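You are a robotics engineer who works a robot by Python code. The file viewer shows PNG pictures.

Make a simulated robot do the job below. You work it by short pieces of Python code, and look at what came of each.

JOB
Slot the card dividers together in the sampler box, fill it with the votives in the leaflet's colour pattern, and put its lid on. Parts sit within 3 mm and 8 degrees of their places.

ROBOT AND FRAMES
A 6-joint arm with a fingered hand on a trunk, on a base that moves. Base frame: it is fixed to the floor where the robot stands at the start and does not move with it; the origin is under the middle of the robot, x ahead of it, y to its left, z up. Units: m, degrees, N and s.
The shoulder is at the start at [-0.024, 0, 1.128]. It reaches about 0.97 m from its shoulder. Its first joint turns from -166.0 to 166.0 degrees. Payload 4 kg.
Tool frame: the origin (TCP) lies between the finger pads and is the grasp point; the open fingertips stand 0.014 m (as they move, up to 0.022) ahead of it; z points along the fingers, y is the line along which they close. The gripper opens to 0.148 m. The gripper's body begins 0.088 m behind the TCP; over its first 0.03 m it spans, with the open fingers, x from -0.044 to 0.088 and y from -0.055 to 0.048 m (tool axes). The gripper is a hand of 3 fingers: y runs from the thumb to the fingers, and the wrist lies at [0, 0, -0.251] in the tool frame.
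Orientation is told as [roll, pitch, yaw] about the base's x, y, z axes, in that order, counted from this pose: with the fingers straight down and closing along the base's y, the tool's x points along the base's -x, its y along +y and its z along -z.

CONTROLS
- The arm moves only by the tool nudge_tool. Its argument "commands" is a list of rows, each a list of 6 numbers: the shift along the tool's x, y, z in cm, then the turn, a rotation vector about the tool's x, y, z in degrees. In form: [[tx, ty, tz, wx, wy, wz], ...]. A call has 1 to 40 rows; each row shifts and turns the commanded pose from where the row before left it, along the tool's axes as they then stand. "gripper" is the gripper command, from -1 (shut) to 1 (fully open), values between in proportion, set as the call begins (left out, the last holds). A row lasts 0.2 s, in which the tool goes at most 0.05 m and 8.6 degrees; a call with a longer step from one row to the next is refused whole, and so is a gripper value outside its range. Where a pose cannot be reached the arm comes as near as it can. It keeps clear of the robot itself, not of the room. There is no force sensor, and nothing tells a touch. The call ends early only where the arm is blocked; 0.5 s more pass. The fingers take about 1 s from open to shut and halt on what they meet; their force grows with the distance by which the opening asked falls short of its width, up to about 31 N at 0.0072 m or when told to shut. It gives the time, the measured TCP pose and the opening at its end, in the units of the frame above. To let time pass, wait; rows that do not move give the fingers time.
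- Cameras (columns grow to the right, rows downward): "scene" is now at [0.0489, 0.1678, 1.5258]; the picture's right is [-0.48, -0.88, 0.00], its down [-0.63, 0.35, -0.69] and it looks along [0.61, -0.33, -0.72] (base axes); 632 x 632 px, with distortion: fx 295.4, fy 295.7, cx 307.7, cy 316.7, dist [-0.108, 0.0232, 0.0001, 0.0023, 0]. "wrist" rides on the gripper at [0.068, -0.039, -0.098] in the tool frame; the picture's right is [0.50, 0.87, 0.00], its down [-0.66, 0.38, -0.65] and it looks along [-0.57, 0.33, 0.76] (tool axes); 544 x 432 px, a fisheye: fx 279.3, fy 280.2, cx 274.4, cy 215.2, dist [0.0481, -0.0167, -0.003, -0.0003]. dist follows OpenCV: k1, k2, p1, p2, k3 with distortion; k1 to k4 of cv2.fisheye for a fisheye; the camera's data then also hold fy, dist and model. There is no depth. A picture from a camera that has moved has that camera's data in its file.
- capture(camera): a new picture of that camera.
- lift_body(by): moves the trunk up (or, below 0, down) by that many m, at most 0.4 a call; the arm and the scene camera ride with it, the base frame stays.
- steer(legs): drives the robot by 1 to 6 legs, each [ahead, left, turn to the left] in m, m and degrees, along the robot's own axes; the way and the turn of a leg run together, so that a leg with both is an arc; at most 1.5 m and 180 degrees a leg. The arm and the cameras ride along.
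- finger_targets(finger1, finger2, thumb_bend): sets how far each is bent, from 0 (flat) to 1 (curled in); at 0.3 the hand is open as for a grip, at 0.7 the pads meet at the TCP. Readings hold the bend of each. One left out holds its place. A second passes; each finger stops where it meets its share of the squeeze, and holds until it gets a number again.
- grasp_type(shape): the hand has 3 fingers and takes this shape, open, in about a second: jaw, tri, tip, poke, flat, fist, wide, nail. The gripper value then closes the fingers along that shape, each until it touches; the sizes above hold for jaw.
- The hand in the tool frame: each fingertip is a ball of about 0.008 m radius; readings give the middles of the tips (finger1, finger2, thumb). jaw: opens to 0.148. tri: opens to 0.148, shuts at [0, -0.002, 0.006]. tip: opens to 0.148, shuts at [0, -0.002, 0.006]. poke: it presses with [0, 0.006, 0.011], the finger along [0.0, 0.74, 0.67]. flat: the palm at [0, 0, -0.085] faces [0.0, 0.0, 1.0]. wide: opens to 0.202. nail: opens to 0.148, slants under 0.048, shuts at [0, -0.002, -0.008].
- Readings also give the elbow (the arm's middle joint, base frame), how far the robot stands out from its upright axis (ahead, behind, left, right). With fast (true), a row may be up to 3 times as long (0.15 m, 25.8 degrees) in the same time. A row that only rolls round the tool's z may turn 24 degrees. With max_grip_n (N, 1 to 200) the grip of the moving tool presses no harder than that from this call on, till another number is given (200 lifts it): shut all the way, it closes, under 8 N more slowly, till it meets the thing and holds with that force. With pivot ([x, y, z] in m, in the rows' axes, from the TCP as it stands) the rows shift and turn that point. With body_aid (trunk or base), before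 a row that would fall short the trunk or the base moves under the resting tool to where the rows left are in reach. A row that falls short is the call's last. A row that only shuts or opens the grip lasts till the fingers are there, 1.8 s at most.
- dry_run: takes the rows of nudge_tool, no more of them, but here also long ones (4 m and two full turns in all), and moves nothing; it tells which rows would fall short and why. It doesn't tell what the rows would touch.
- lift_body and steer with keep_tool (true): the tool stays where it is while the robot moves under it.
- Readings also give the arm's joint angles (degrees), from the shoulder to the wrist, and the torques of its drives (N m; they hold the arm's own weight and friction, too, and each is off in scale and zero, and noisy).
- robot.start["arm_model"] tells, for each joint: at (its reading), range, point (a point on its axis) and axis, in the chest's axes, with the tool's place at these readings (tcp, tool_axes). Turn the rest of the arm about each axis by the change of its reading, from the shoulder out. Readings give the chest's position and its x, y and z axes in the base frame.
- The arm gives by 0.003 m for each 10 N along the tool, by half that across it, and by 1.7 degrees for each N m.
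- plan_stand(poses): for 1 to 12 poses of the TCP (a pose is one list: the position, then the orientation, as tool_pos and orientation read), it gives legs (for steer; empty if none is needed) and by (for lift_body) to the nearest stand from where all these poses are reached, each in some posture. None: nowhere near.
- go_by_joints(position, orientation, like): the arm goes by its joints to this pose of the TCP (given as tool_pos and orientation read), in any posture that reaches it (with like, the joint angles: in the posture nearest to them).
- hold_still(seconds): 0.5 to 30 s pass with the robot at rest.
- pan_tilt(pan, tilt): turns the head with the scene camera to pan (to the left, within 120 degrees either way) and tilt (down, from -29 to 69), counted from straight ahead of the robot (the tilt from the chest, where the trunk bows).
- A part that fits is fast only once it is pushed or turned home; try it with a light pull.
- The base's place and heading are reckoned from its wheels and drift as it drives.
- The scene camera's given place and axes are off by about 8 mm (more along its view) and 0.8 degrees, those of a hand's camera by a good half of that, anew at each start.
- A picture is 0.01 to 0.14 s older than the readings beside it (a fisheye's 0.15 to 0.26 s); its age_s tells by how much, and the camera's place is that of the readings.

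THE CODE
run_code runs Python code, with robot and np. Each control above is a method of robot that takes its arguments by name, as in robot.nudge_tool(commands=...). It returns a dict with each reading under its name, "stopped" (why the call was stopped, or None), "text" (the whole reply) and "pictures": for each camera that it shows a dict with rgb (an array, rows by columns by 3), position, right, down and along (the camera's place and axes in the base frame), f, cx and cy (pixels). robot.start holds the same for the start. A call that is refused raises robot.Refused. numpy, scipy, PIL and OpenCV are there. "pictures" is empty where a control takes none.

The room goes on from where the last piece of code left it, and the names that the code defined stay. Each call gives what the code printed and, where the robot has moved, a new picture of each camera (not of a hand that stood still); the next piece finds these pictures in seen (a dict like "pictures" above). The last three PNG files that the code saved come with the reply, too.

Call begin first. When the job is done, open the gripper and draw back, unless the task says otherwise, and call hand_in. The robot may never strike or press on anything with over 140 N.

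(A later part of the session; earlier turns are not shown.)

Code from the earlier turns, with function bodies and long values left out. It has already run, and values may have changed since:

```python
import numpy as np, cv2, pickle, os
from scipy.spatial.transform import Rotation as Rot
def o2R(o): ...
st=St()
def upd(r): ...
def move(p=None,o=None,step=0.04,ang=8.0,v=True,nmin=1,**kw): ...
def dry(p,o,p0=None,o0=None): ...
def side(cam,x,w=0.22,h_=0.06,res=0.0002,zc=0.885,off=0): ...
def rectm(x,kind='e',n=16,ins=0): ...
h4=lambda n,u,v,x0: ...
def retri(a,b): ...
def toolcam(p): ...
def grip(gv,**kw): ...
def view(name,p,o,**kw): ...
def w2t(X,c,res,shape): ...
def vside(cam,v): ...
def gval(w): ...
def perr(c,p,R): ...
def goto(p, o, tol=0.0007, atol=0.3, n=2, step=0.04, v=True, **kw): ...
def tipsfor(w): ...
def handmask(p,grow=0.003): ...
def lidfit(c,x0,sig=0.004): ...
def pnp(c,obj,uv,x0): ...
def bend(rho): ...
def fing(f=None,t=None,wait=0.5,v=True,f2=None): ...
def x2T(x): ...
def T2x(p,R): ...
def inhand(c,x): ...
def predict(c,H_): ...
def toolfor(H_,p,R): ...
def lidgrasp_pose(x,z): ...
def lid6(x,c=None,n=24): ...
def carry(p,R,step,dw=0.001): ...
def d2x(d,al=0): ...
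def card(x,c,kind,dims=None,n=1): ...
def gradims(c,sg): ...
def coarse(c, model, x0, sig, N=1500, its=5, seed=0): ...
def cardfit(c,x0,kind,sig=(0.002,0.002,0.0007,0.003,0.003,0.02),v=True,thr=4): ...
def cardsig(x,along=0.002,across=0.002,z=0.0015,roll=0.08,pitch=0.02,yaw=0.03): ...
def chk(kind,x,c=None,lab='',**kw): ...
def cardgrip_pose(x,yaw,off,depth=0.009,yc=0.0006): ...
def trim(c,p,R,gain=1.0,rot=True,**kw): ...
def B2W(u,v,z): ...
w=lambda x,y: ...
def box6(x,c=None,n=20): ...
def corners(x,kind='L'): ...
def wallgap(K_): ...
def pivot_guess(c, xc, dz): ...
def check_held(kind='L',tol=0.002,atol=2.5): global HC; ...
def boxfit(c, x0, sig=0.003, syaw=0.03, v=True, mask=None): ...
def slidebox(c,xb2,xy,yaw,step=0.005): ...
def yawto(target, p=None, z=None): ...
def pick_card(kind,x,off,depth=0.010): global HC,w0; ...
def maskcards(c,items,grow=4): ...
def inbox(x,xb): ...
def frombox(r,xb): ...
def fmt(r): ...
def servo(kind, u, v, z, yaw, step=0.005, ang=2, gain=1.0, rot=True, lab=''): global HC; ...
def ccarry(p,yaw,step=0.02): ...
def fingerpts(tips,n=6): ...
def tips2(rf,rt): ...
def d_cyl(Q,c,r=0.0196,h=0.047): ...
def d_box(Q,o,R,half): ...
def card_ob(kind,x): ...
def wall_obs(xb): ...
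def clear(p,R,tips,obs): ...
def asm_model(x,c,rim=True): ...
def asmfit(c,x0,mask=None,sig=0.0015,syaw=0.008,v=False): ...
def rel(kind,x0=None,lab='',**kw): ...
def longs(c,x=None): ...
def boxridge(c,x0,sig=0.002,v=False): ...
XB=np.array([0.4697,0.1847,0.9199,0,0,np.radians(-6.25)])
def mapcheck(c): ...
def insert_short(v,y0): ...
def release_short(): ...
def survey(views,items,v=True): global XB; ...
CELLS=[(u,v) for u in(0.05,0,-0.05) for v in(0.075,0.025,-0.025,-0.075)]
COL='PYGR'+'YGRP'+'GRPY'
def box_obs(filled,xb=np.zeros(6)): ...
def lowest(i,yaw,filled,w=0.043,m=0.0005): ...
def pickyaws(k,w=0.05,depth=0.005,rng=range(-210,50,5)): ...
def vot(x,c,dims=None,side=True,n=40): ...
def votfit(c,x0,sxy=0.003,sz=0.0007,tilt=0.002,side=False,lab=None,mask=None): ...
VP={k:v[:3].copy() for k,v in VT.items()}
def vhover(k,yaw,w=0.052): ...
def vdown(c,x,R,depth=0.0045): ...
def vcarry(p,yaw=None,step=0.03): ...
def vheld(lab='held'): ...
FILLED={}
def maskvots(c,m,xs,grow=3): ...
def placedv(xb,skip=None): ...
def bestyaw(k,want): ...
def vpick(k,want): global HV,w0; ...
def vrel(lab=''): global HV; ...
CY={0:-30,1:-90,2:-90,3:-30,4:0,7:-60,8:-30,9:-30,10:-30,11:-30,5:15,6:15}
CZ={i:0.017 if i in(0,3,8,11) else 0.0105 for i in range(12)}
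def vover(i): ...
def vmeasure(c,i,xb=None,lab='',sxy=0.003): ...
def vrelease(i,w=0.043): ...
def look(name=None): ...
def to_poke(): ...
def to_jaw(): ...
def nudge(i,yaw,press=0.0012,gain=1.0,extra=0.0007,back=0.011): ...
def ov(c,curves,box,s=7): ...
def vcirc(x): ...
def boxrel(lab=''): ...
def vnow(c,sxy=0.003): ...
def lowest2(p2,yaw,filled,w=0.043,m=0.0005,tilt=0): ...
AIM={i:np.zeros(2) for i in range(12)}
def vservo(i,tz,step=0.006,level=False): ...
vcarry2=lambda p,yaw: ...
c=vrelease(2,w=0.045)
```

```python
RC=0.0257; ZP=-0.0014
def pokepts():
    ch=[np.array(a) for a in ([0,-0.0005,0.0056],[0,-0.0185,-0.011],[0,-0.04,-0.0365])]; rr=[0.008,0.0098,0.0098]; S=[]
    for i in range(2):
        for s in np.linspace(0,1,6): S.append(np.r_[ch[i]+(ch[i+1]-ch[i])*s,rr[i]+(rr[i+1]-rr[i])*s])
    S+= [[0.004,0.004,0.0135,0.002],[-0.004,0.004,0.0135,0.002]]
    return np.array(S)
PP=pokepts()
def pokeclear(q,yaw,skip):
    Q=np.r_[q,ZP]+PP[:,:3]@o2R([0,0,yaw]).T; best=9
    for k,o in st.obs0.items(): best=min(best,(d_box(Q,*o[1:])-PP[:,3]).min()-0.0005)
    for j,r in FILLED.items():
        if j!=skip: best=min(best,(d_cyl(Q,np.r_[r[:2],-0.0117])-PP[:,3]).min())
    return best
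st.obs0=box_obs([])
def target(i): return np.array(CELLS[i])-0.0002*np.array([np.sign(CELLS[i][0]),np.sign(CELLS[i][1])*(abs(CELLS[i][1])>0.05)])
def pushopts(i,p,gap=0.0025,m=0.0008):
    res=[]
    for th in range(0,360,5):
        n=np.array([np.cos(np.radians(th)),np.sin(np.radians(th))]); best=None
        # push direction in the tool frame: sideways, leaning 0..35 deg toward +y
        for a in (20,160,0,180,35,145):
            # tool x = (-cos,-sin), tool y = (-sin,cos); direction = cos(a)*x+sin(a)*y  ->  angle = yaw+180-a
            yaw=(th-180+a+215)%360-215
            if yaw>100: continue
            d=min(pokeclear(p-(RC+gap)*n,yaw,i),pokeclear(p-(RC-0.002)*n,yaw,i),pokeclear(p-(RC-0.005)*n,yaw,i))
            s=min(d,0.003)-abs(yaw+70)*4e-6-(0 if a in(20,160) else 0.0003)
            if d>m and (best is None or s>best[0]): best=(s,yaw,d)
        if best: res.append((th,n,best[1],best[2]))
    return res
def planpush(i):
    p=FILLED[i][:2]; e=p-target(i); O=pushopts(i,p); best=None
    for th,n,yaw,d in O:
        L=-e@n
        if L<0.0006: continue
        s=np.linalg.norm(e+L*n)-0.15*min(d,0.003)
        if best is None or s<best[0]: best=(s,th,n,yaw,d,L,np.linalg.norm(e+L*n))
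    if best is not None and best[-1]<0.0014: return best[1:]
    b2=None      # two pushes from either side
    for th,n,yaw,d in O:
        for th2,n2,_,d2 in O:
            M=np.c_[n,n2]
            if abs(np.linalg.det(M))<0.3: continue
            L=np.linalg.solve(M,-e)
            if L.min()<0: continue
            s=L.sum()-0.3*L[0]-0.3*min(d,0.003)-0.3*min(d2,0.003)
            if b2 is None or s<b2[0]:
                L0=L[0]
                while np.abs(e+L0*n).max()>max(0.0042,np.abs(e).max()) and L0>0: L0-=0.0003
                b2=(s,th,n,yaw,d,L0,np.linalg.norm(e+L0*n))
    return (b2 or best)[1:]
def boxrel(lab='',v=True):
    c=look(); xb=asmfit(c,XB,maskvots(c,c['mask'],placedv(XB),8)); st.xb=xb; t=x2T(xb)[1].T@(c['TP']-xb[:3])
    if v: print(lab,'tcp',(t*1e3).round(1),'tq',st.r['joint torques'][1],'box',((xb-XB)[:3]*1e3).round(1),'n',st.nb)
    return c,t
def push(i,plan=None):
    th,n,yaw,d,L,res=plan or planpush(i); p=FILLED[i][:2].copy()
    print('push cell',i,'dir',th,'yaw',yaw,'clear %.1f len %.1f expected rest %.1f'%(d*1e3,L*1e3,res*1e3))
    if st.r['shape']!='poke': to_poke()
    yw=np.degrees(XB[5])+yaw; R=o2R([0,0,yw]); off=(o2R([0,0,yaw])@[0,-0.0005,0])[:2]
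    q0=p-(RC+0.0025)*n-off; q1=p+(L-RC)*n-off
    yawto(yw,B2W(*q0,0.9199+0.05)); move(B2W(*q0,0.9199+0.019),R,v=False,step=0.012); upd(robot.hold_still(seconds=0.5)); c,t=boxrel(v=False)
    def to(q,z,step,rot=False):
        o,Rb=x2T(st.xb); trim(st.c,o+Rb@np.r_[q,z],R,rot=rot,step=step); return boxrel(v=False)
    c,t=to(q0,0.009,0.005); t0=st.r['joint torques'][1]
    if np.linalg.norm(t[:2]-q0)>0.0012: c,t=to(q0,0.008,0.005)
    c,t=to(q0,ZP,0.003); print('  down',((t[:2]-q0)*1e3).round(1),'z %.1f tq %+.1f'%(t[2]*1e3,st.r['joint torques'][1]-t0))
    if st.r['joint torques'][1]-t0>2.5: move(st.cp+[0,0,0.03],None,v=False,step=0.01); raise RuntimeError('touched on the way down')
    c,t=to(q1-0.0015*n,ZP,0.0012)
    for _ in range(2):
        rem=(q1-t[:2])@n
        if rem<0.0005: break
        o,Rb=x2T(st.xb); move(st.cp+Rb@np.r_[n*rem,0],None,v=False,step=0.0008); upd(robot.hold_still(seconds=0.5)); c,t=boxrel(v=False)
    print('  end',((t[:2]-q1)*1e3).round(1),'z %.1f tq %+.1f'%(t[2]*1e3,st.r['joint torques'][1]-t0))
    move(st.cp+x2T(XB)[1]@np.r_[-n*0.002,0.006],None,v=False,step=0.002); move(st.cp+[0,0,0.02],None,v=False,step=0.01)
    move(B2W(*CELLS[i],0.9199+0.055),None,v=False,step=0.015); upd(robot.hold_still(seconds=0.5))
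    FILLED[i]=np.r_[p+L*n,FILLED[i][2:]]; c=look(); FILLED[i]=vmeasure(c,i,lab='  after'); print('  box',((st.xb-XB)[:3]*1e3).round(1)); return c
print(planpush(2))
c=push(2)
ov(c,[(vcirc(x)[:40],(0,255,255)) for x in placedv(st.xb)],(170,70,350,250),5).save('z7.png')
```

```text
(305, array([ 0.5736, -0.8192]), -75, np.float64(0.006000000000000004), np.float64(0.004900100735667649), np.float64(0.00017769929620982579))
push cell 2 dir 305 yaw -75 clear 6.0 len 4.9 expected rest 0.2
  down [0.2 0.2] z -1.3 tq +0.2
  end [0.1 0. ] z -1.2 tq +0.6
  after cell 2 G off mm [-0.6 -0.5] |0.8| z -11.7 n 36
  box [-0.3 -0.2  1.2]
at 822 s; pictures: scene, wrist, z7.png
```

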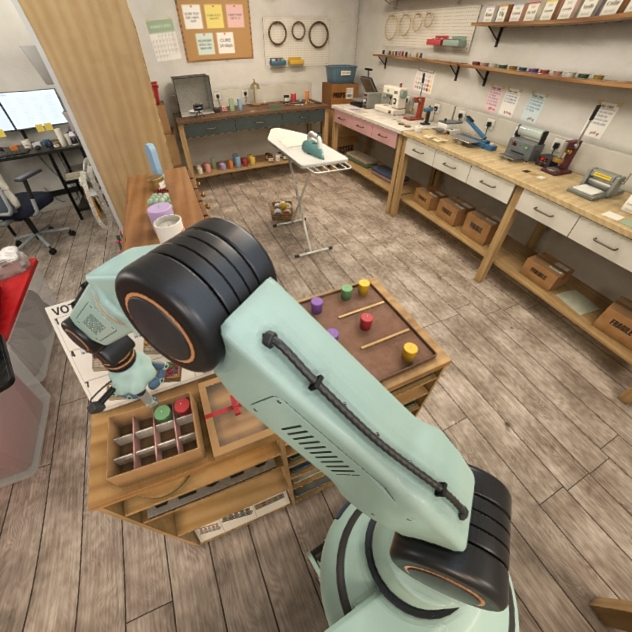

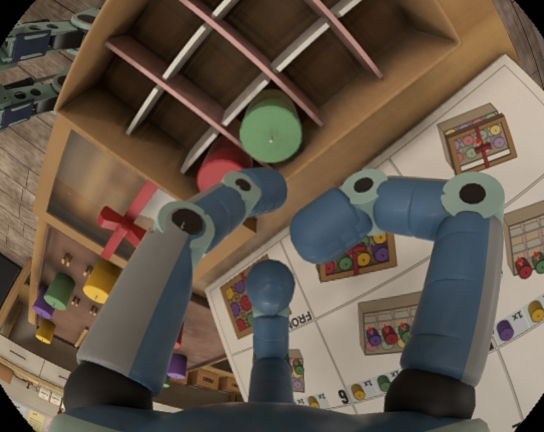

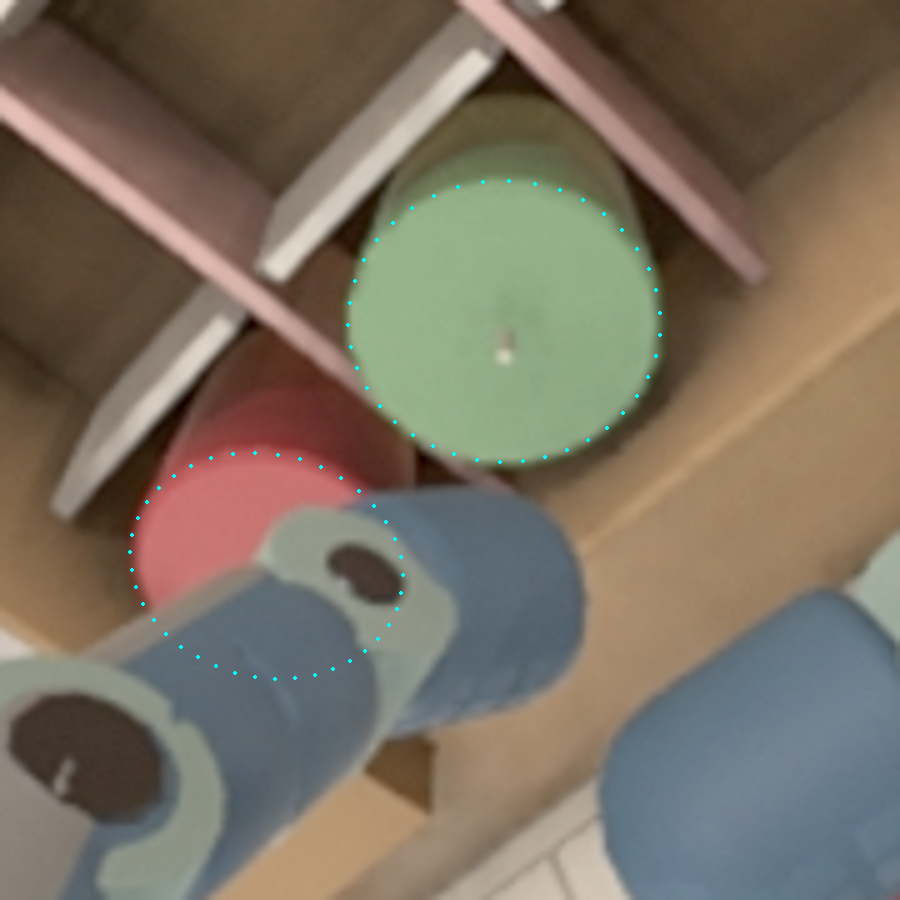

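```python
def show(c,name='z.png',box=(150,50,390,270),s=4): ov(c,[(vcirc(x)[:40],(0,255,255)) for x in placedv(st.xb)],box,s).save(name)
def fetch(k,i):
    if st.r['shape']=='poke': to_jaw()
    want=np.degrees(XB[5])+CY[i]
    move(np.r_[st.cp[:2],1.0],None,v=False); yawto(float(np.clip(st.yaw,-130,30)),[0.47,0.0,1.0])
    vpick(k,want)
AIM[1]=np.array([-0.0035,0]); CZ[1]=0.004; CY[1]=-90
fetch('Y1',1); c=vover(1)
c=vrelease(1,w=0.045); print('box',((st.xb-XB)[:3]*1e3).round(1)); show(c,'z8.png')
```

```text
pick Y1 yaw -100 clear 0.0635
hover votive [ 0.4625 -0.1342  0.9109] [-0. -0.] in tool mm [ 1.9 -0.4 25.2] n 38
down votive [ 0.4635 -0.1338  0.9117] [-0. -0.] in tool mm [-0.2  1.   1.1] n 31
lift votive [ 0.464  -0.1347  0.9191] [-0.2 -0.4] in tool mm [-1.1  1.3  1.7] n 32
over u 51.2 v 22.4 z 52.6 tilt -0.1 -1.0 tcp z 53.9 | n 33 318 hand [-0.7  1.1  1.5] | box d [-0.3 -0.1  0.9] 0.3 tq -25.57
 u 46.5 v 25.1 z 32.6 tilt 0.7 -0.1 tcp z 34.5 | n 33 307 hand [-1.3  1.3  2. ] | box d [ 0.  -0.1  0.5] 0.2 tq -25.7
 u 47.0 v 25.7 z 7.3 tilt -0.2 0.1 tcp z 8.1 | n 32 277 hand [0.2 1.2 1. ] | box d [-0.1  0.1  0.4] 0.19 tq -25.74
 u 46.7 v 24.5 z 2.9 tilt -0.7 -0.4 tcp z 4.0 | n 29 269 hand [-0.   1.3  1.3] | box d [-0.4  0.   0.7] 0.2 tq -25.88
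 u 45.7 v 24.3 z 2.6 tilt -0.2 -0.3 tcp z 3.9 | n 30 266 hand [-0.7  1.2  1.4] | box d [-0.4 -0.6  0.7] 0.2 tq -25.9
 u 46.2 v 25.3 z 2.5 tilt -0.1 0.2 tcp z 3.8 | n 25 258 hand [-0.7  1.4  1.5] | box d [-0.1  0.1 -0.1] 0.14 tq -25.94
ready: off mm [-0.3  0.3]
 cell 1 Y off mm [-3.3 -1.8] |3.7| z -11.2 n 38
box [-1.3 -0.6  0.3]
at 854 s; pictures: scene, wrist, z8.png
```

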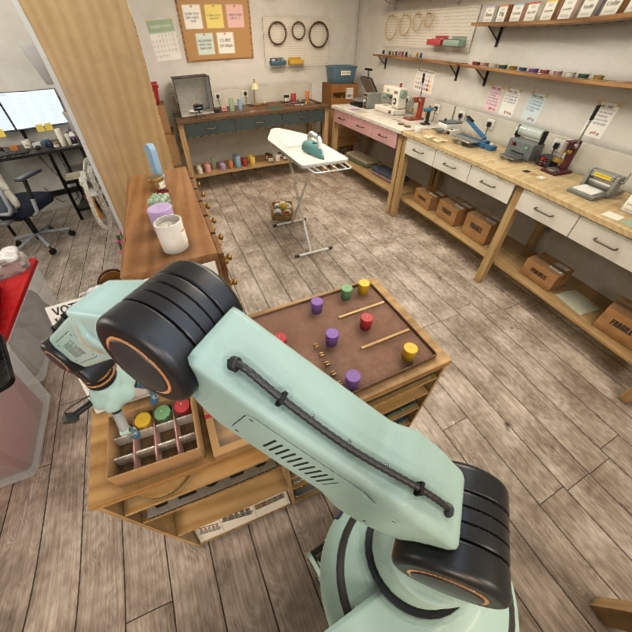

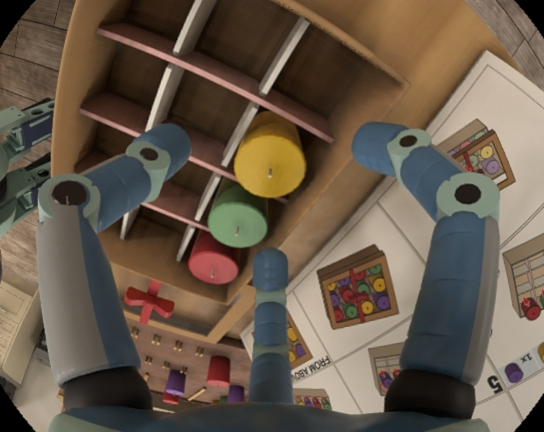

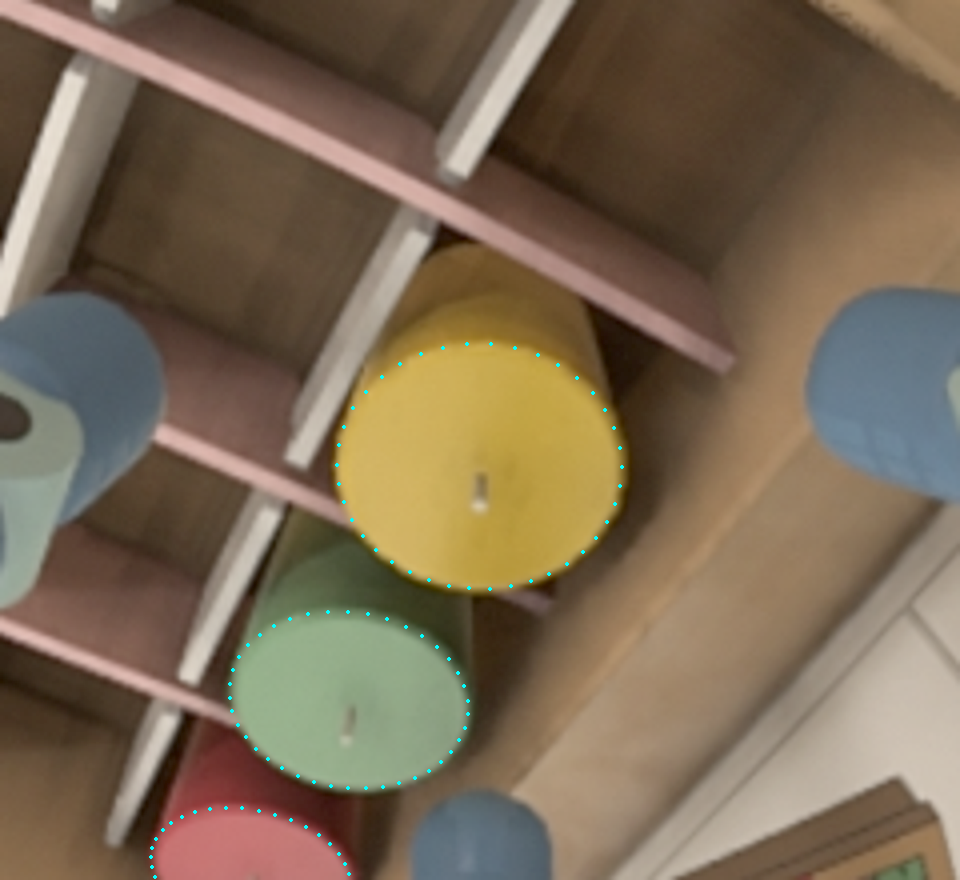

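```python
def centre(i,tol=0.0013,nmax=3):
    c=st.c
    for _ in range(nmax):
        if np.linalg.norm(FILLED[i][:2]-target(i))<=tol: break
        c=push(i)
    return c
c=centre(1); show(c,'z9.png')
print(dry([0.671,-0.373,0.91],[0,0,-70]) if False else '')
fetch('P3',0)
```

```text
push cell 1 dir 30 yaw -130 clear 5.8 len 3.6 expected rest 0.1
  down [ 0.2 -0.8] z -1.1 tq -0.1
  end [0.2 0.3] z -2.1 tq -0.2
  after cell 1 Y off mm [1.2 0.6] |1.4| z -11.7 n 39
  box [-0.9 -0.3 -0.1]
push cell 1 dir 250 yaw -130 clear 4.5 len 1.0 expected rest 1.2
  down [0.1 0.2] z -0.8 tq +0.1
  end [-0.9 -0.1] z -2.2 tq +0.3
  after cell 1 Y off mm [-0.2 -2.3] |2.3| z -11.5 n 33
  box [-1.4 -0.1 -0. ]
push cell 1 dir 55 yaw -125 clear 2.9 len 1.9 expected rest 1.3
  down [0.1 0.2] z -2.2 tq -0.1
  end [0.9 0.3] z -0.9 tq -0.4
  after cell 1 Y off mm [2.  0.1] |2.0| z -11.8 n 38
  box [-1.   0.2 -0.6]

pick P3 yaw -40 clear 0.0695
hover votive [ 0.6724 -0.373   0.9104] [-0. -0.] in tool mm [-0.6  0.4 26.8] n 38
down votive [ 0.6713 -0.3724  0.9104] [-0.  -0.1] in tool mm [0.3 1.  1.3] n 34
lift votive [ 0.6718 -0.3732  0.9188] [ 0.3 -1.3] in tool mm [0.1 1.  1.4] n 36
at 915 s; pictures: scene, wrist, z9.png
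```

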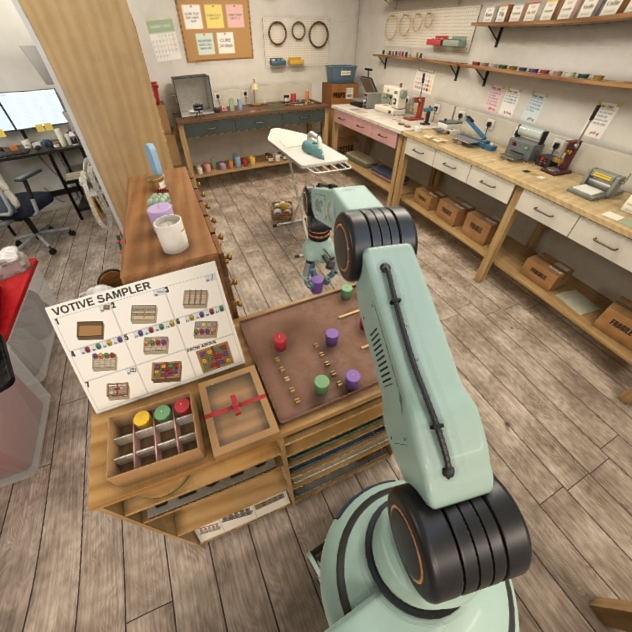

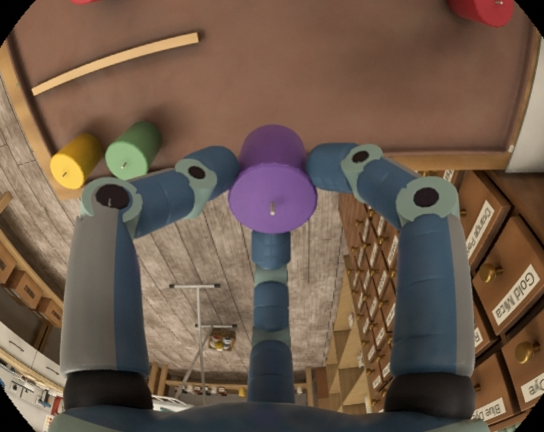

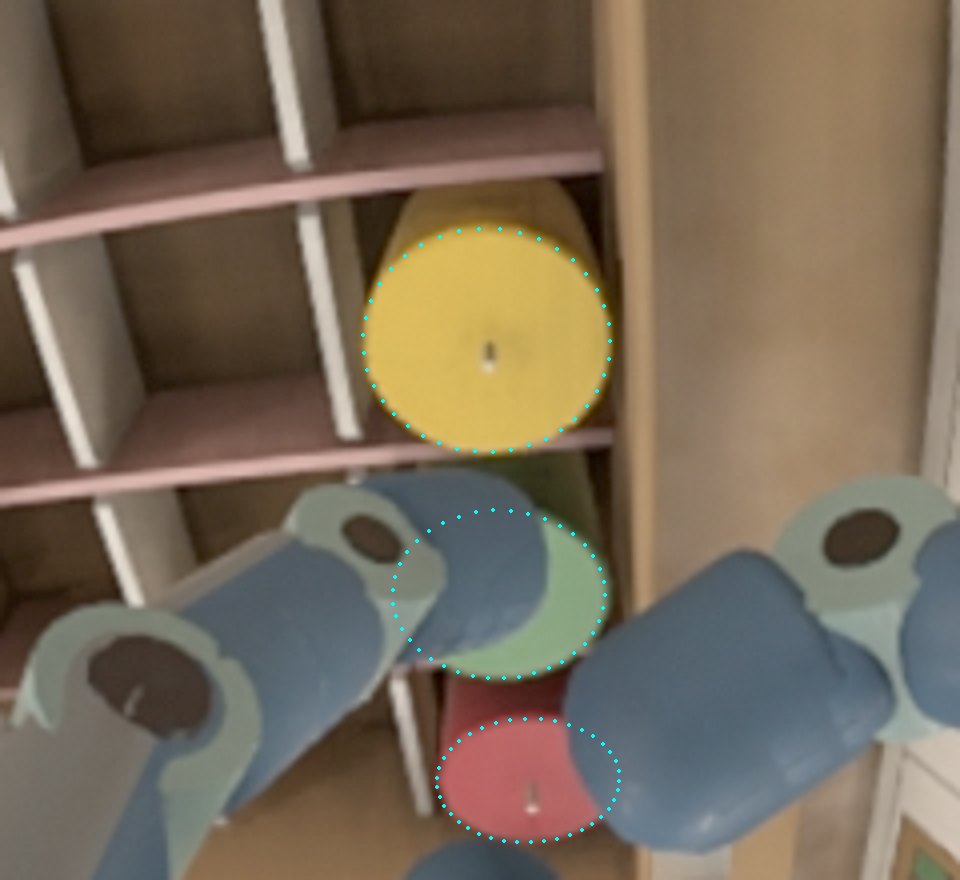

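```python
RC=0.0265
def push(i,plan=None):
    th,n,yaw,d,L,res=plan or planpush(i); p=FILLED[i][:2].copy()
    print('push cell',i,'dir',th,'yaw',yaw,'clear %.1f len %.1f expected rest %.1f'%(d*1e3,L*1e3,res*1e3))
    if st.r['shape']!='poke': to_poke()
    yw=np.degrees(XB[5])+yaw; R=o2R([0,0,yw]); off=(o2R([0,0,yaw])@[0,-0.0005,0])[:2]
    q0=p-(RC+0.002)*n-off; q1=p+(L-RC)*n-off
    yawto(yw,B2W(*q0,0.9199+0.05)); move(B2W(*q0,0.9199+0.019),R,v=False,step=0.012); upd(robot.hold_still(seconds=0.5)); c,t=boxrel(v=False)
    def to(q,z,step,rot=False):
        o,Rb=x2T(st.xb); trim(st.c,o+Rb@np.r_[q,z],R,rot=rot,step=step); return boxrel(v=False)
    c,t=to(q0,0.009,0.005); t0=st.r['joint torques'][1]
    if np.linalg.norm(t[:2]-q0)>0.0012: c,t=to(q0,0.008,0.005)
    c,t=to(q0,ZP,0.003); s0='  down %s z %.1f tq %+.1f'%(((t[:2]-q0)*1e3).round(1),t[2]*1e3,st.r['joint torques'][1]-t0)
    if st.r['joint torques'][1]-t0>2.5: move(st.cp+[0,0,0.03],None,v=False,step=0.01); raise RuntimeError('touched on the way down')
    c,t=to(q1-0.002*n,ZP,0.0012)
    for _ in range(4):
        rem=(q1-t[:2])@n+0.7*(t[2]-ZP)
        if rem<0.0006: break
        o,Rb=x2T(st.xb); move(st.cp+Rb@np.r_[n*min(rem-0.0003,0.0012),0],None,v=False,step=0.0008); upd(robot.hold_still(seconds=0.5)); c,t=boxrel(v=False)
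    rem=(q1-t[:2])@n+0.7*(t[2]-ZP); print(s0,'| end short by %.1f z %.1f tq %+.1f'%(rem*1e3,t[2]*1e3,st.r['joint torques'][1]-t0))
    move(st.cp+x2T(XB)[1]@np.r_[-n*0.002,0.005],None,v=False,step=0.003); move(st.cp+[0,0,0.02],None,v=False,step=0.01)
    move(B2W(*CELLS[i],0.9199+0.055),None,v=False,step=0.015); upd(robot.hold_still(seconds=0.5))
    FILLED[i]=np.r_[p+L*n,FILLED[i][2:]]; c=look(); FILLED[i]=vmeasure(c,i,lab='  after'); print('  moved %.1f'%((FILLED[i][:2]-p)@n*1e3),'box',((st.xb-XB)[:3]*1e3).round(1)); return c
def pushopts(i,p,gap=0.002,m=0.0008):
    res=[]
    for th in range(0,360,5):
        n=np.array([np.cos(np.radians(th)),np.sin(np.radians(th))]); best=None
        for a in (20,160,0,180,35,145):
            yaw=(th-180+a+215)%360-215
            if yaw>100: continue
            d=min(pokeclear(p-(RC+gap)*n,yaw,i),pokeclear(p-(RC-0.002)*n,yaw,i),pokeclear(p-(RC-0.005)*n,yaw,i))
            s=min(d,0.003)-abs(yaw+70)*4e-6-(0 if a in(20,160) else 0.0003)
            if d>m and (best is None or s>best[0]): best=(s,yaw,d)
        if best: res.append((th,n,best[1],best[2]))
    return res
PP[0,3]=0.0085
AIM[0]=np.array([-0.003,-0.003]); CZ[0]=0.0135; CY[0]=-105
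c=vover(0)
c=vrelease(0,w=0.045); print('box',((st.xb-XB)[:3]*1e3).round(1)); vmeasure(c,1); show(c,'z10.png')
```

```text
over u 51.1 v 75.1 z 53.8 tilt -0.5 -0.6 tcp z 54.5 | n 35 263 hand [0.2 1.2 0.8] | box d [-0.8 -0.3 -0.5] 0.11 tq -27.25
 u 46.3 v 70.5 z 32.3 tilt 0.5 -0.3 tcp z 33.8 | n 35 253 hand [-0.7  1.   1.8] | box d [-0.9 -0.2  0.5] 0.09 tq -27.03
 u 46.9 v 71.6 z 16.6 tilt -0.2 0.4 tcp z 17.6 | n 27 238 hand [-0.3  1.2  1.2] | box d [-0.1 -0.2  0.3] 0.1 tq -27.28
 u 46.7 v 71.8 z 12.8 tilt -0.9 0.1 tcp z 13.8 | n 26 248 hand [-0.3  1.   1.1] | box d [ 0.   0.1 -0.1] 0.1 tq -27.3
ready: off mm [-0.3 -0.5]
 cell 0 P off mm [-3.2  1.5] |3.5| z -11.7 n 34
box [ 0.   0.5 -0.1]
 cell 1 Y off mm [ 1.7 -0.1] |1.7| z -11.8 n 39
at 932 s; pictures: scene, wrist, z10.png
```

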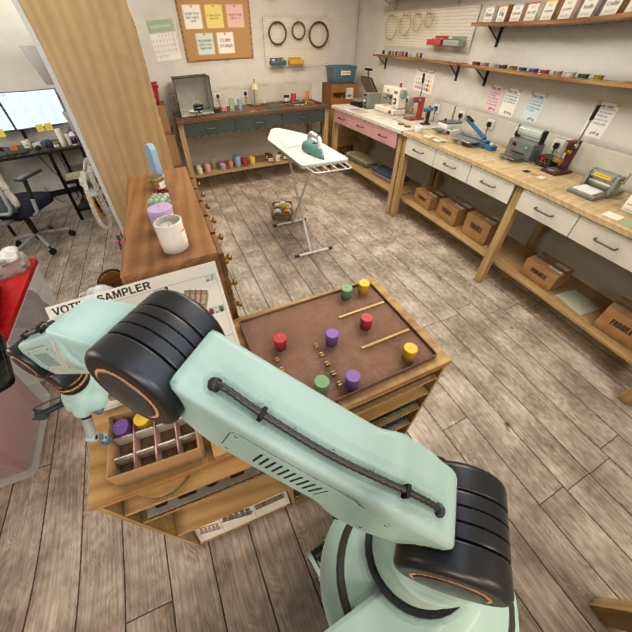

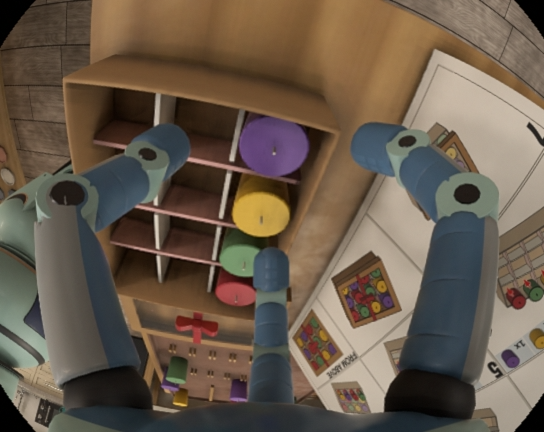

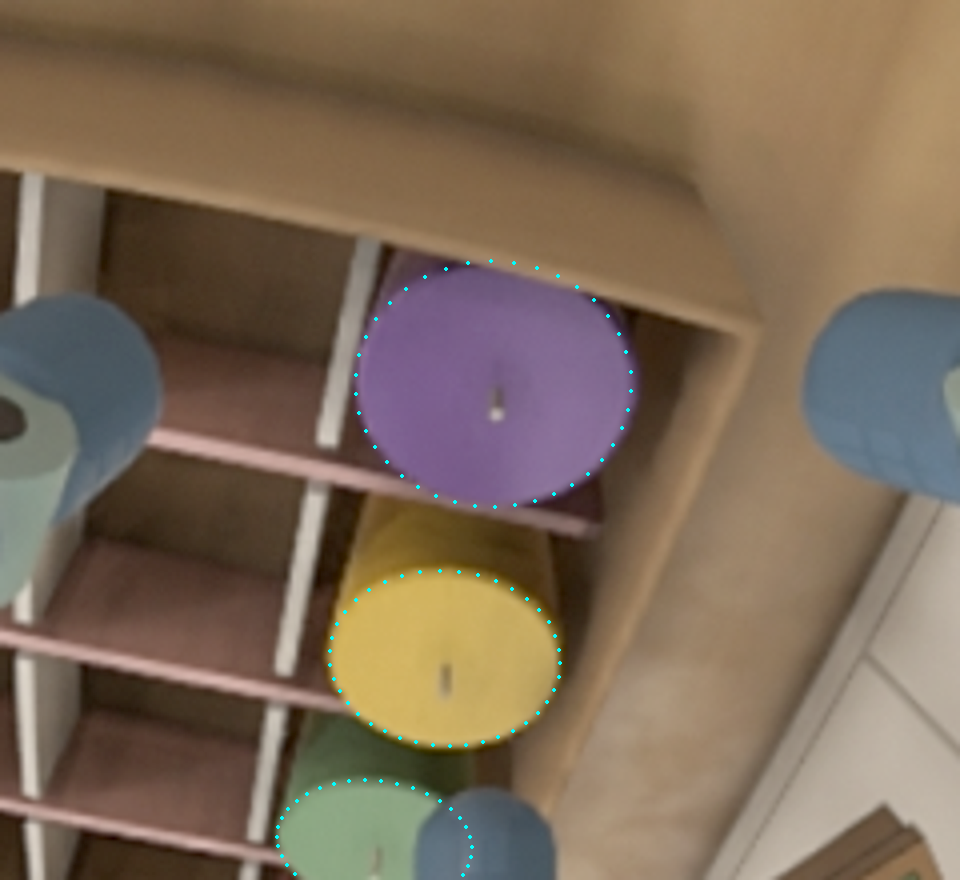

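```python
c=centre(0,tol=0.0016,nmax=2); show(c,'z11.png'); FILLED[1]=vmeasure(c,1)
print(planpush(1))
```

```text
push cell 0 dir 335 yaw -45 clear 1.4 len 3.4 expected rest 0.3
  down [-0.4  0.1] z -2.1 tq -0.0 | end short by 0.2 z -0.7 tq +0.0
  after cell 0 P off mm [-0.3  0.7] |0.8| z -11.7 n 40
  moved 3.0 box [-0.4 -0.5 -0. ]
 cell 1 Y off mm [1.6 0.4] |1.6| z -11.5 n 34
(245, array([-0.4226, -0.9063]), -135, np.float64(0.0008651521552805602), np.float64(0.00230619960904085), np.float64(0.0018932868624934483))
at 950 s; pictures: scene, wrist, z11.png
```

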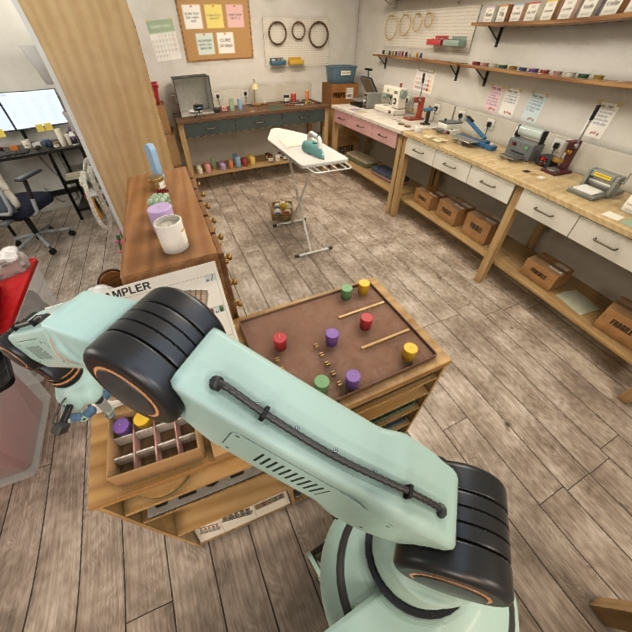

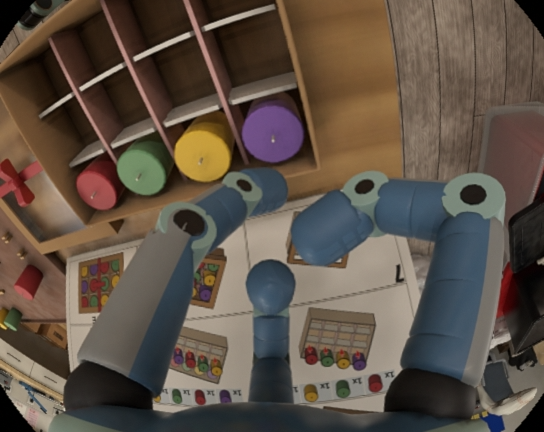

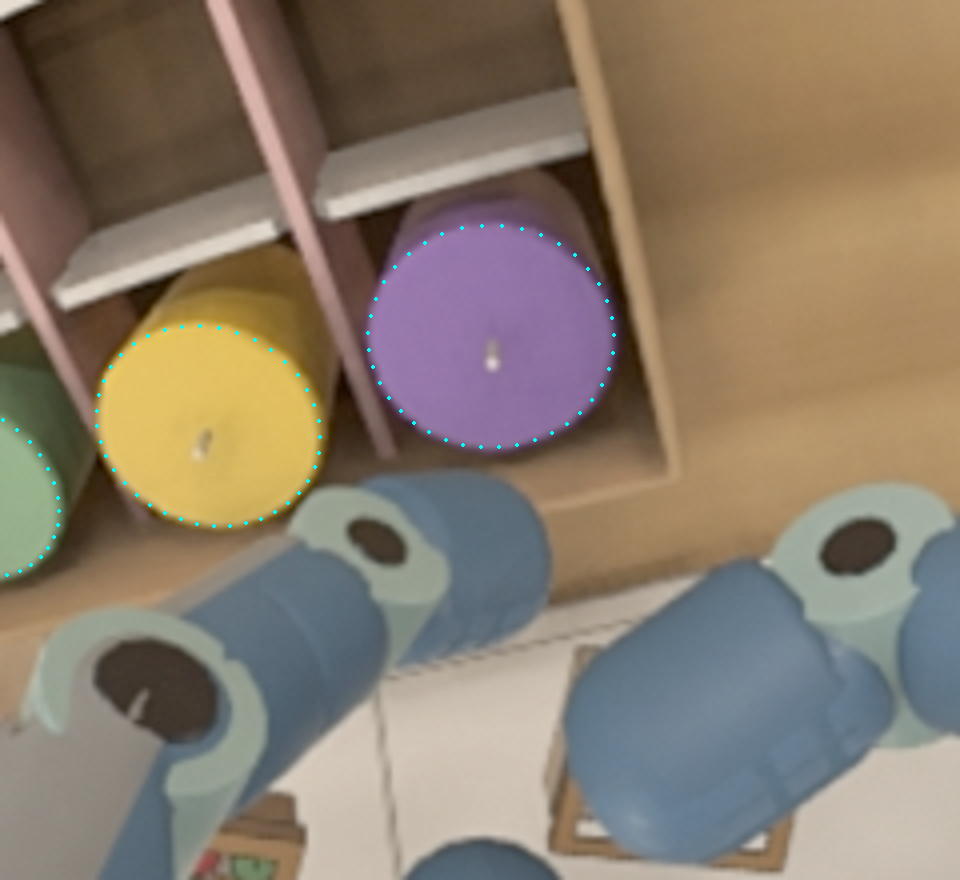

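```python
def place(k,i,aim,z,yaw,w=0.045):
    assert k[0]==COL[i]
    AIM[i]=np.array(aim,float); CZ[i]=z; CY[i]=yaw
    d=clear(np.r_[np.array(CELLS[i])+AIM[i],z],o2R([0,0,yaw]),tipsfor(0.043),box_obs(list(FILLED))); print('finger clearance',d); assert d[0]>0
    fetch(k,i); c=vover(i)
    c=vrelease(i,w=w); print('box',((st.xb-XB)[:3]*1e3).round(1)); return c
c=place('P2',7,(0,0.0035),0.004,-60); show(c,'z12.png')
```

```text
finger clearance (0.0012, 'wall3')
pick P2 yaw -70 clear 0.0756
hover votive [ 0.5331 -0.3448  0.908 ] [0. 0.] in tool mm [-0.6  2.9 29.7] n 35
down votive [ 0.534  -0.3459  0.9063] [0.  0.1] in tool mm [-2.5  1.1  3.8] n 36
trim votive [ 0.5329 -0.3454  0.9064] [0.  0.1] in tool mm [ 0.7 -0.1  0.8] n 35
lift votive [ 0.5331 -0.3427  0.9175] [-1.8 -0.5] in tool mm [ 3.5 -0.3 -1.9] n 36
over u -1.8 v -72.7 z 57.8 tilt -0.2 -1.2 tcp z 55.3 | n 35 277 hand [ 3.7 -0.9 -2.6] | box d [-0.2 -0.3 -0.2] 0.07 tq -21.0
 u -0.4 v -71.9 z 37.0 tilt -0.0 -0.4 tcp z 34.3 | n 35 253 hand [ 3.6 -0.8 -2.6] | box d [-0.   0.2  0.4] 0.07 tq -21.71
 u -0.6 v -71.1 z 10.5 tilt 0.3 1.3 tcp z 7.0 | n 30 212 hand [ 4.4 -1.2 -3.4] | box d [-0.3 -0.1  1. ] 0.02 tq -22.16
 u 0.6 v -72.5 z 7.3 tilt -0.9 1.2 tcp z 4.1 | n 31 212 hand [ 3.9 -0.5 -3.1] | box d [-0.5  0.2  1.2] 0.03 tq -22.06
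 u 0.1 v -70.1 z 7.2 tilt -0.7 0.6 tcp z 3.7 | n 31 211 hand [ 4.6 -0.8 -3.4] | box d [-0.5  0.1  0.9] -0.03 tq -22.27
 u -0.3 v -71.0 z 7.1 tilt -0.3 0.1 tcp z 3.7 | n 31 209 hand [ 4.5 -0.8 -3.3] | box d [-0.3 -0.2  0.9] -0.05 tq -21.24
ready: off mm [-0.3  0.4]
 cell 7 P off mm [-0.9  3.2] |3.3| z -11.7 n 38
box [-0.3 -0.5  0.8]
at 987 s; pictures: scene, wrist, z12.png
```

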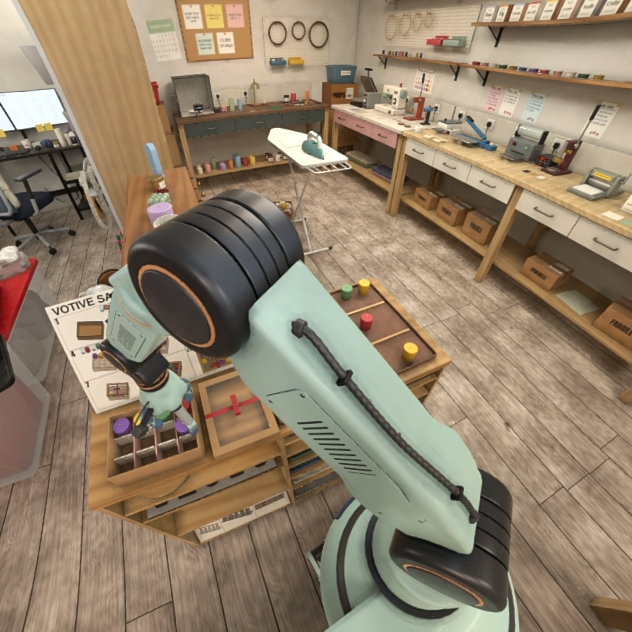

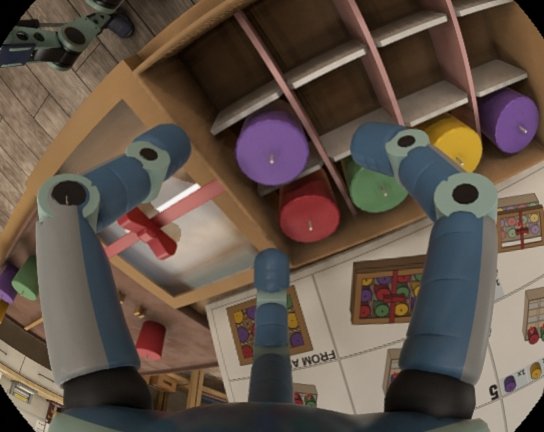

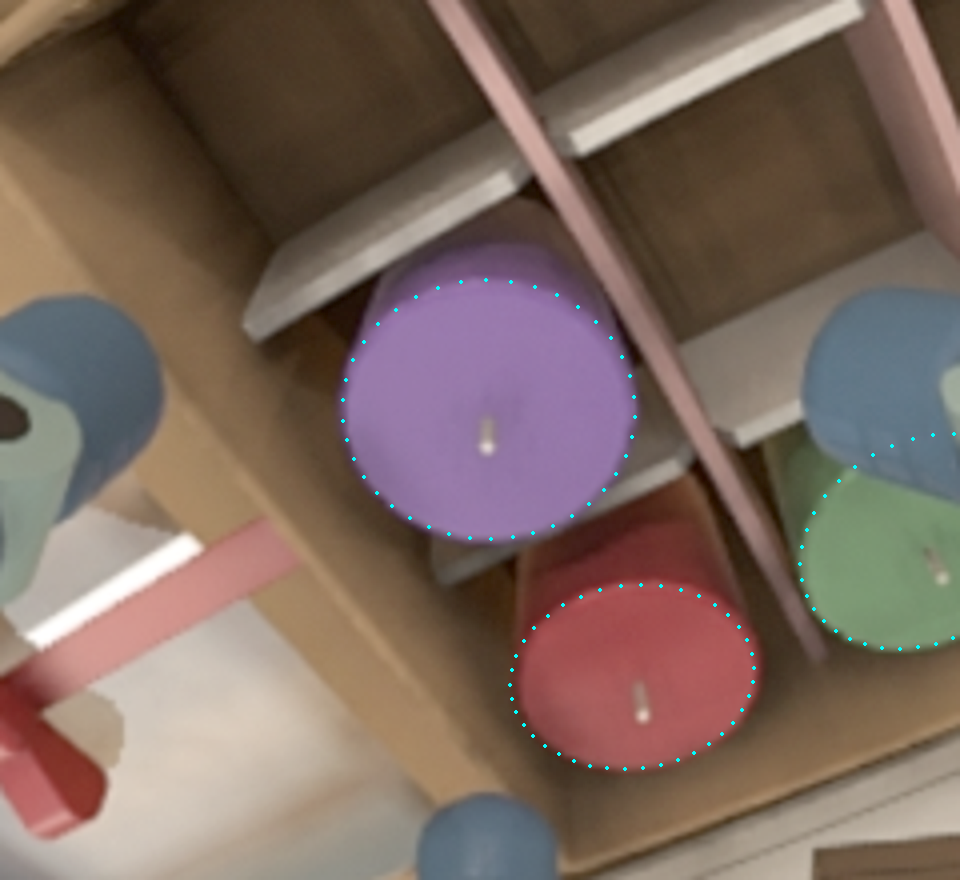

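```python
def vhover(k,yaw,w=0.052):
    p=VP[k]; yawto(yaw,[p[0],p[1],1.0]); grip(gval(w),max_grip_n=7)
    R=o2R([0,0,yaw]); c=goto([p[0],p[1],0.935],R,n=0,v=False); x=votfit(c,np.r_[p[:2],0.9102],sz=0.0002,lab='hover'); assert st.nv>22
    return c,x,R
def vdown(c,x,R,depth=None):
    depth=st.depth if depth is None else depth
    trim(c,x[:3]+[0,0,0.006-depth],R,step=0.007); c=look(); x=votfit(c,np.r_[x[:2],0.9102],sxy=0.001,sz=0.0002,lab='down')
    e=c['TR'].T@(x[:3]-c['TP'])-[0,0,0.006-depth]
    if np.hypot(*e[:2])>0.0015 or abs(e[2])>0.0007:
        trim(c,x[:3]+[0,0,0.006-depth],R,rot=False); c=look(); x=votfit(c,np.r_[x[:2],0.9102],sxy=0.001,sz=0.0002,lab='trim')
    return c,x
st.depth=0.0045
c=centre(7,tol=0.0016,nmax=2); show(c,'z13.png')
for z in (-0.008,-0.007,-0.006):
    print(z,[(y,clear(np.r_[CELLS[6],z],o2R([0,0,y]),tipsfor(0.045),box_obs(list(FILLED)))[0]) for y in range(-90,-40,5)])
```

```text
push cell 7 dir 285 yaw -95 clear 6.0 len 3.1 expected rest 0.1
  down [0.7 0.3] z -0.9 tq +0.2 | end short by 0.3 z -0.9 tq +0.7
  after cell 7 P off mm [-0.3  1. ] |1.1| z -11.9 n 39
  moved 2.2 box [-0.3 -0.6  0.7]
-0.008 [(-90, -0.0016), (-85, 0.0011), (-80, 0.0011), (-75, 0.0012), (-70, 0.0009), (-65, 0.0009), (-60, -0.0016), (-55, -0.0041), (-50, -0.0063), (-45, -0.0081)]
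-0.007 [(-90, -0.0012), (-85, 0.0015), (-80, 0.0021), (-75, 0.0022), (-70, 0.0019), (-65, 0.0015), (-60, -0.0012), (-55, -0.0037), (-50, -0.0059), (-45, -0.0071)]
-0.006 [(-90, -0.0009), (-85, 0.0017), (-80, 0.0031), (-75, 0.0032), (-70, 0.0029), (-65, 0.0017), (-60, -0.0009), (-55, -0.0033), (-50, -0.0052), (-45, -0.0061)]
at 1004 s; pictures: scene, wrist, z13.png
```

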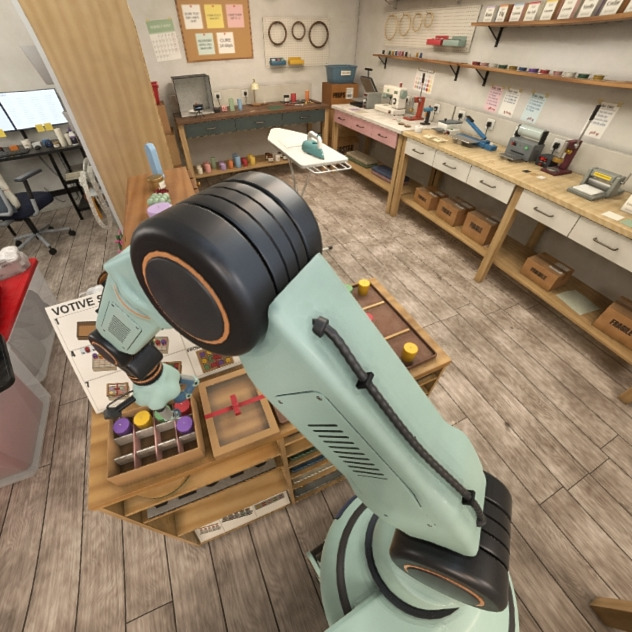

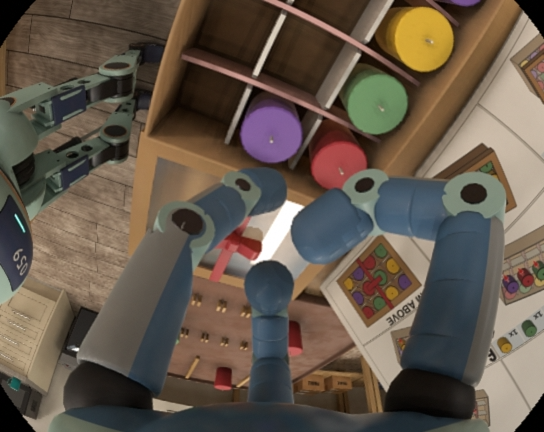

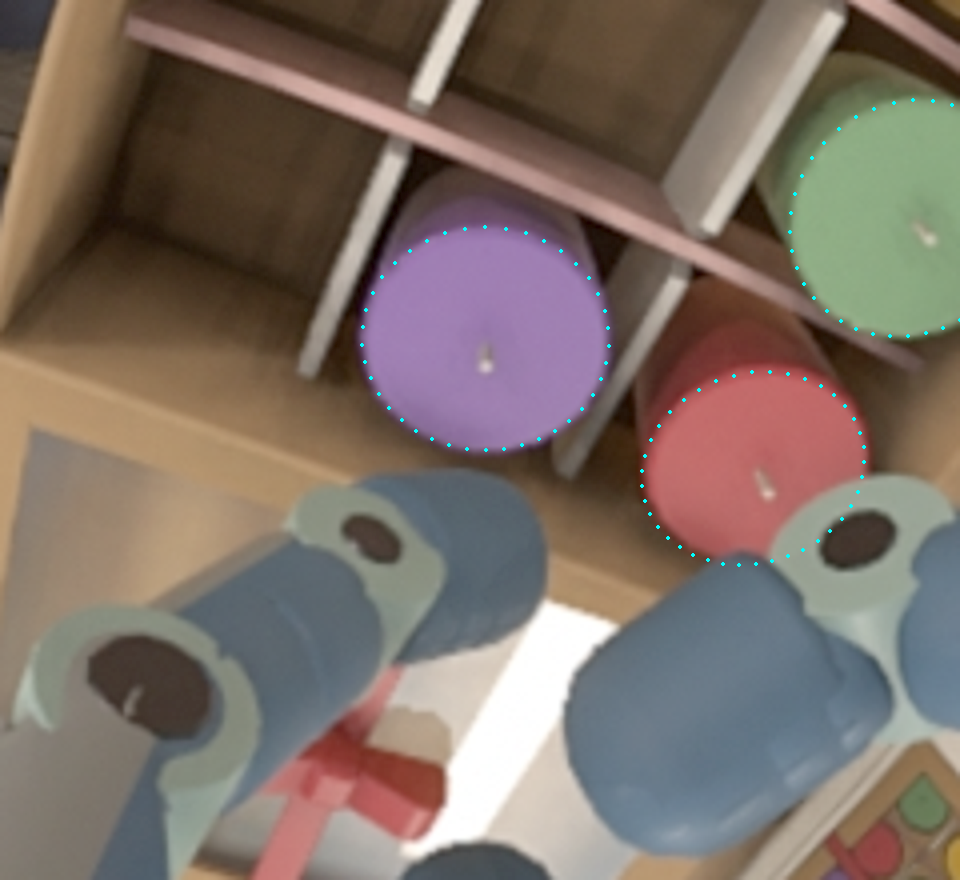

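```python
def vrelease(i,w=0.045):
    grip(gval(w)); upd(robot.hold_still(seconds=0.7))
    move(st.cp+[0,0,max(0.02,0.034-CZ[i])],None,step=0.007,v=False); grip(gval(0.08)); upd(robot.hold_still(seconds=0.5)); c=look(); FILLED.pop(i,None); FILLED[i]=vmeasure(c,i); return c
c=place('R1',6,(0,0),-0.0058,-75,w=0.044); show(c,'z14.png')
```

```text
finger clearance (0.0033, 'LN')
pick R1 yaw -80 clear 0.1072
hover votive [ 0.5908 -0.2007  0.9101] [-0.  0.] in tool mm [ 0.9  3.6 28. ] n 32
down votive [ 0.5901 -0.2004  0.9101] [0. 0.] in tool mm [ 1.9 -2.   0.8] n 32
trim votive [ 0.5909 -0.2004  0.91  ] [0. 0.] in tool mm [-0.6 -0.2  1.9] n 33
lift votive [ 0.5935 -0.2015  0.9161] [0.8 2. ] in tool mm [-2.7  2.7  3.7] n 35
over u 4.3 v -27.2 z 52.6 tilt 0.5 1.8 tcp z 56.1 | n 35 256 hand [-2.9  2.6  3.5] | box d [-0.4 -0.9  0.7] 0.22 tq -22.9
 u -3.0 v -23.5 z 30.3 tilt -1.3 -1.5 tcp z 32.2 | n 35 269 hand [-1.1  1.2  1.8] | box d [-0.7 -0.4  0.6] 0.11 tq -22.75
 u -2.0 v -25.6 z -4.1 tilt -2.1 -0.0 tcp z -1.2 | n 24 188 hand [-1.7  1.1  2.9] | box d [ 0.2 -0.4  0.6] 0.6 tq -22.88
 u 1.4 v -23.5 z -8.3 tilt -2.3 0.6 tcp z -5.8 | n 24 178 hand [-1.6  2.2  2.5] | box d [ 0.3 -1.   0.9] 0.58 tq -23.49
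 u -0.0 v -24.8 z -7.7 tilt -1.7 -0.3 tcp z -5.2 | n 22 178 hand [-1.3  2.   2.4] | box d [ 0.2 -0.8  0.5] 0.54 tq -22.94
ready: off mm [ 0.1 -0.4]
 cell 6 R off mm [-1.5 -0.2] |1.6| z -11.5 n 36
box [-0.1 -0.3  0.6]
at 1040 s; pictures: scene, wrist, z14.png
```

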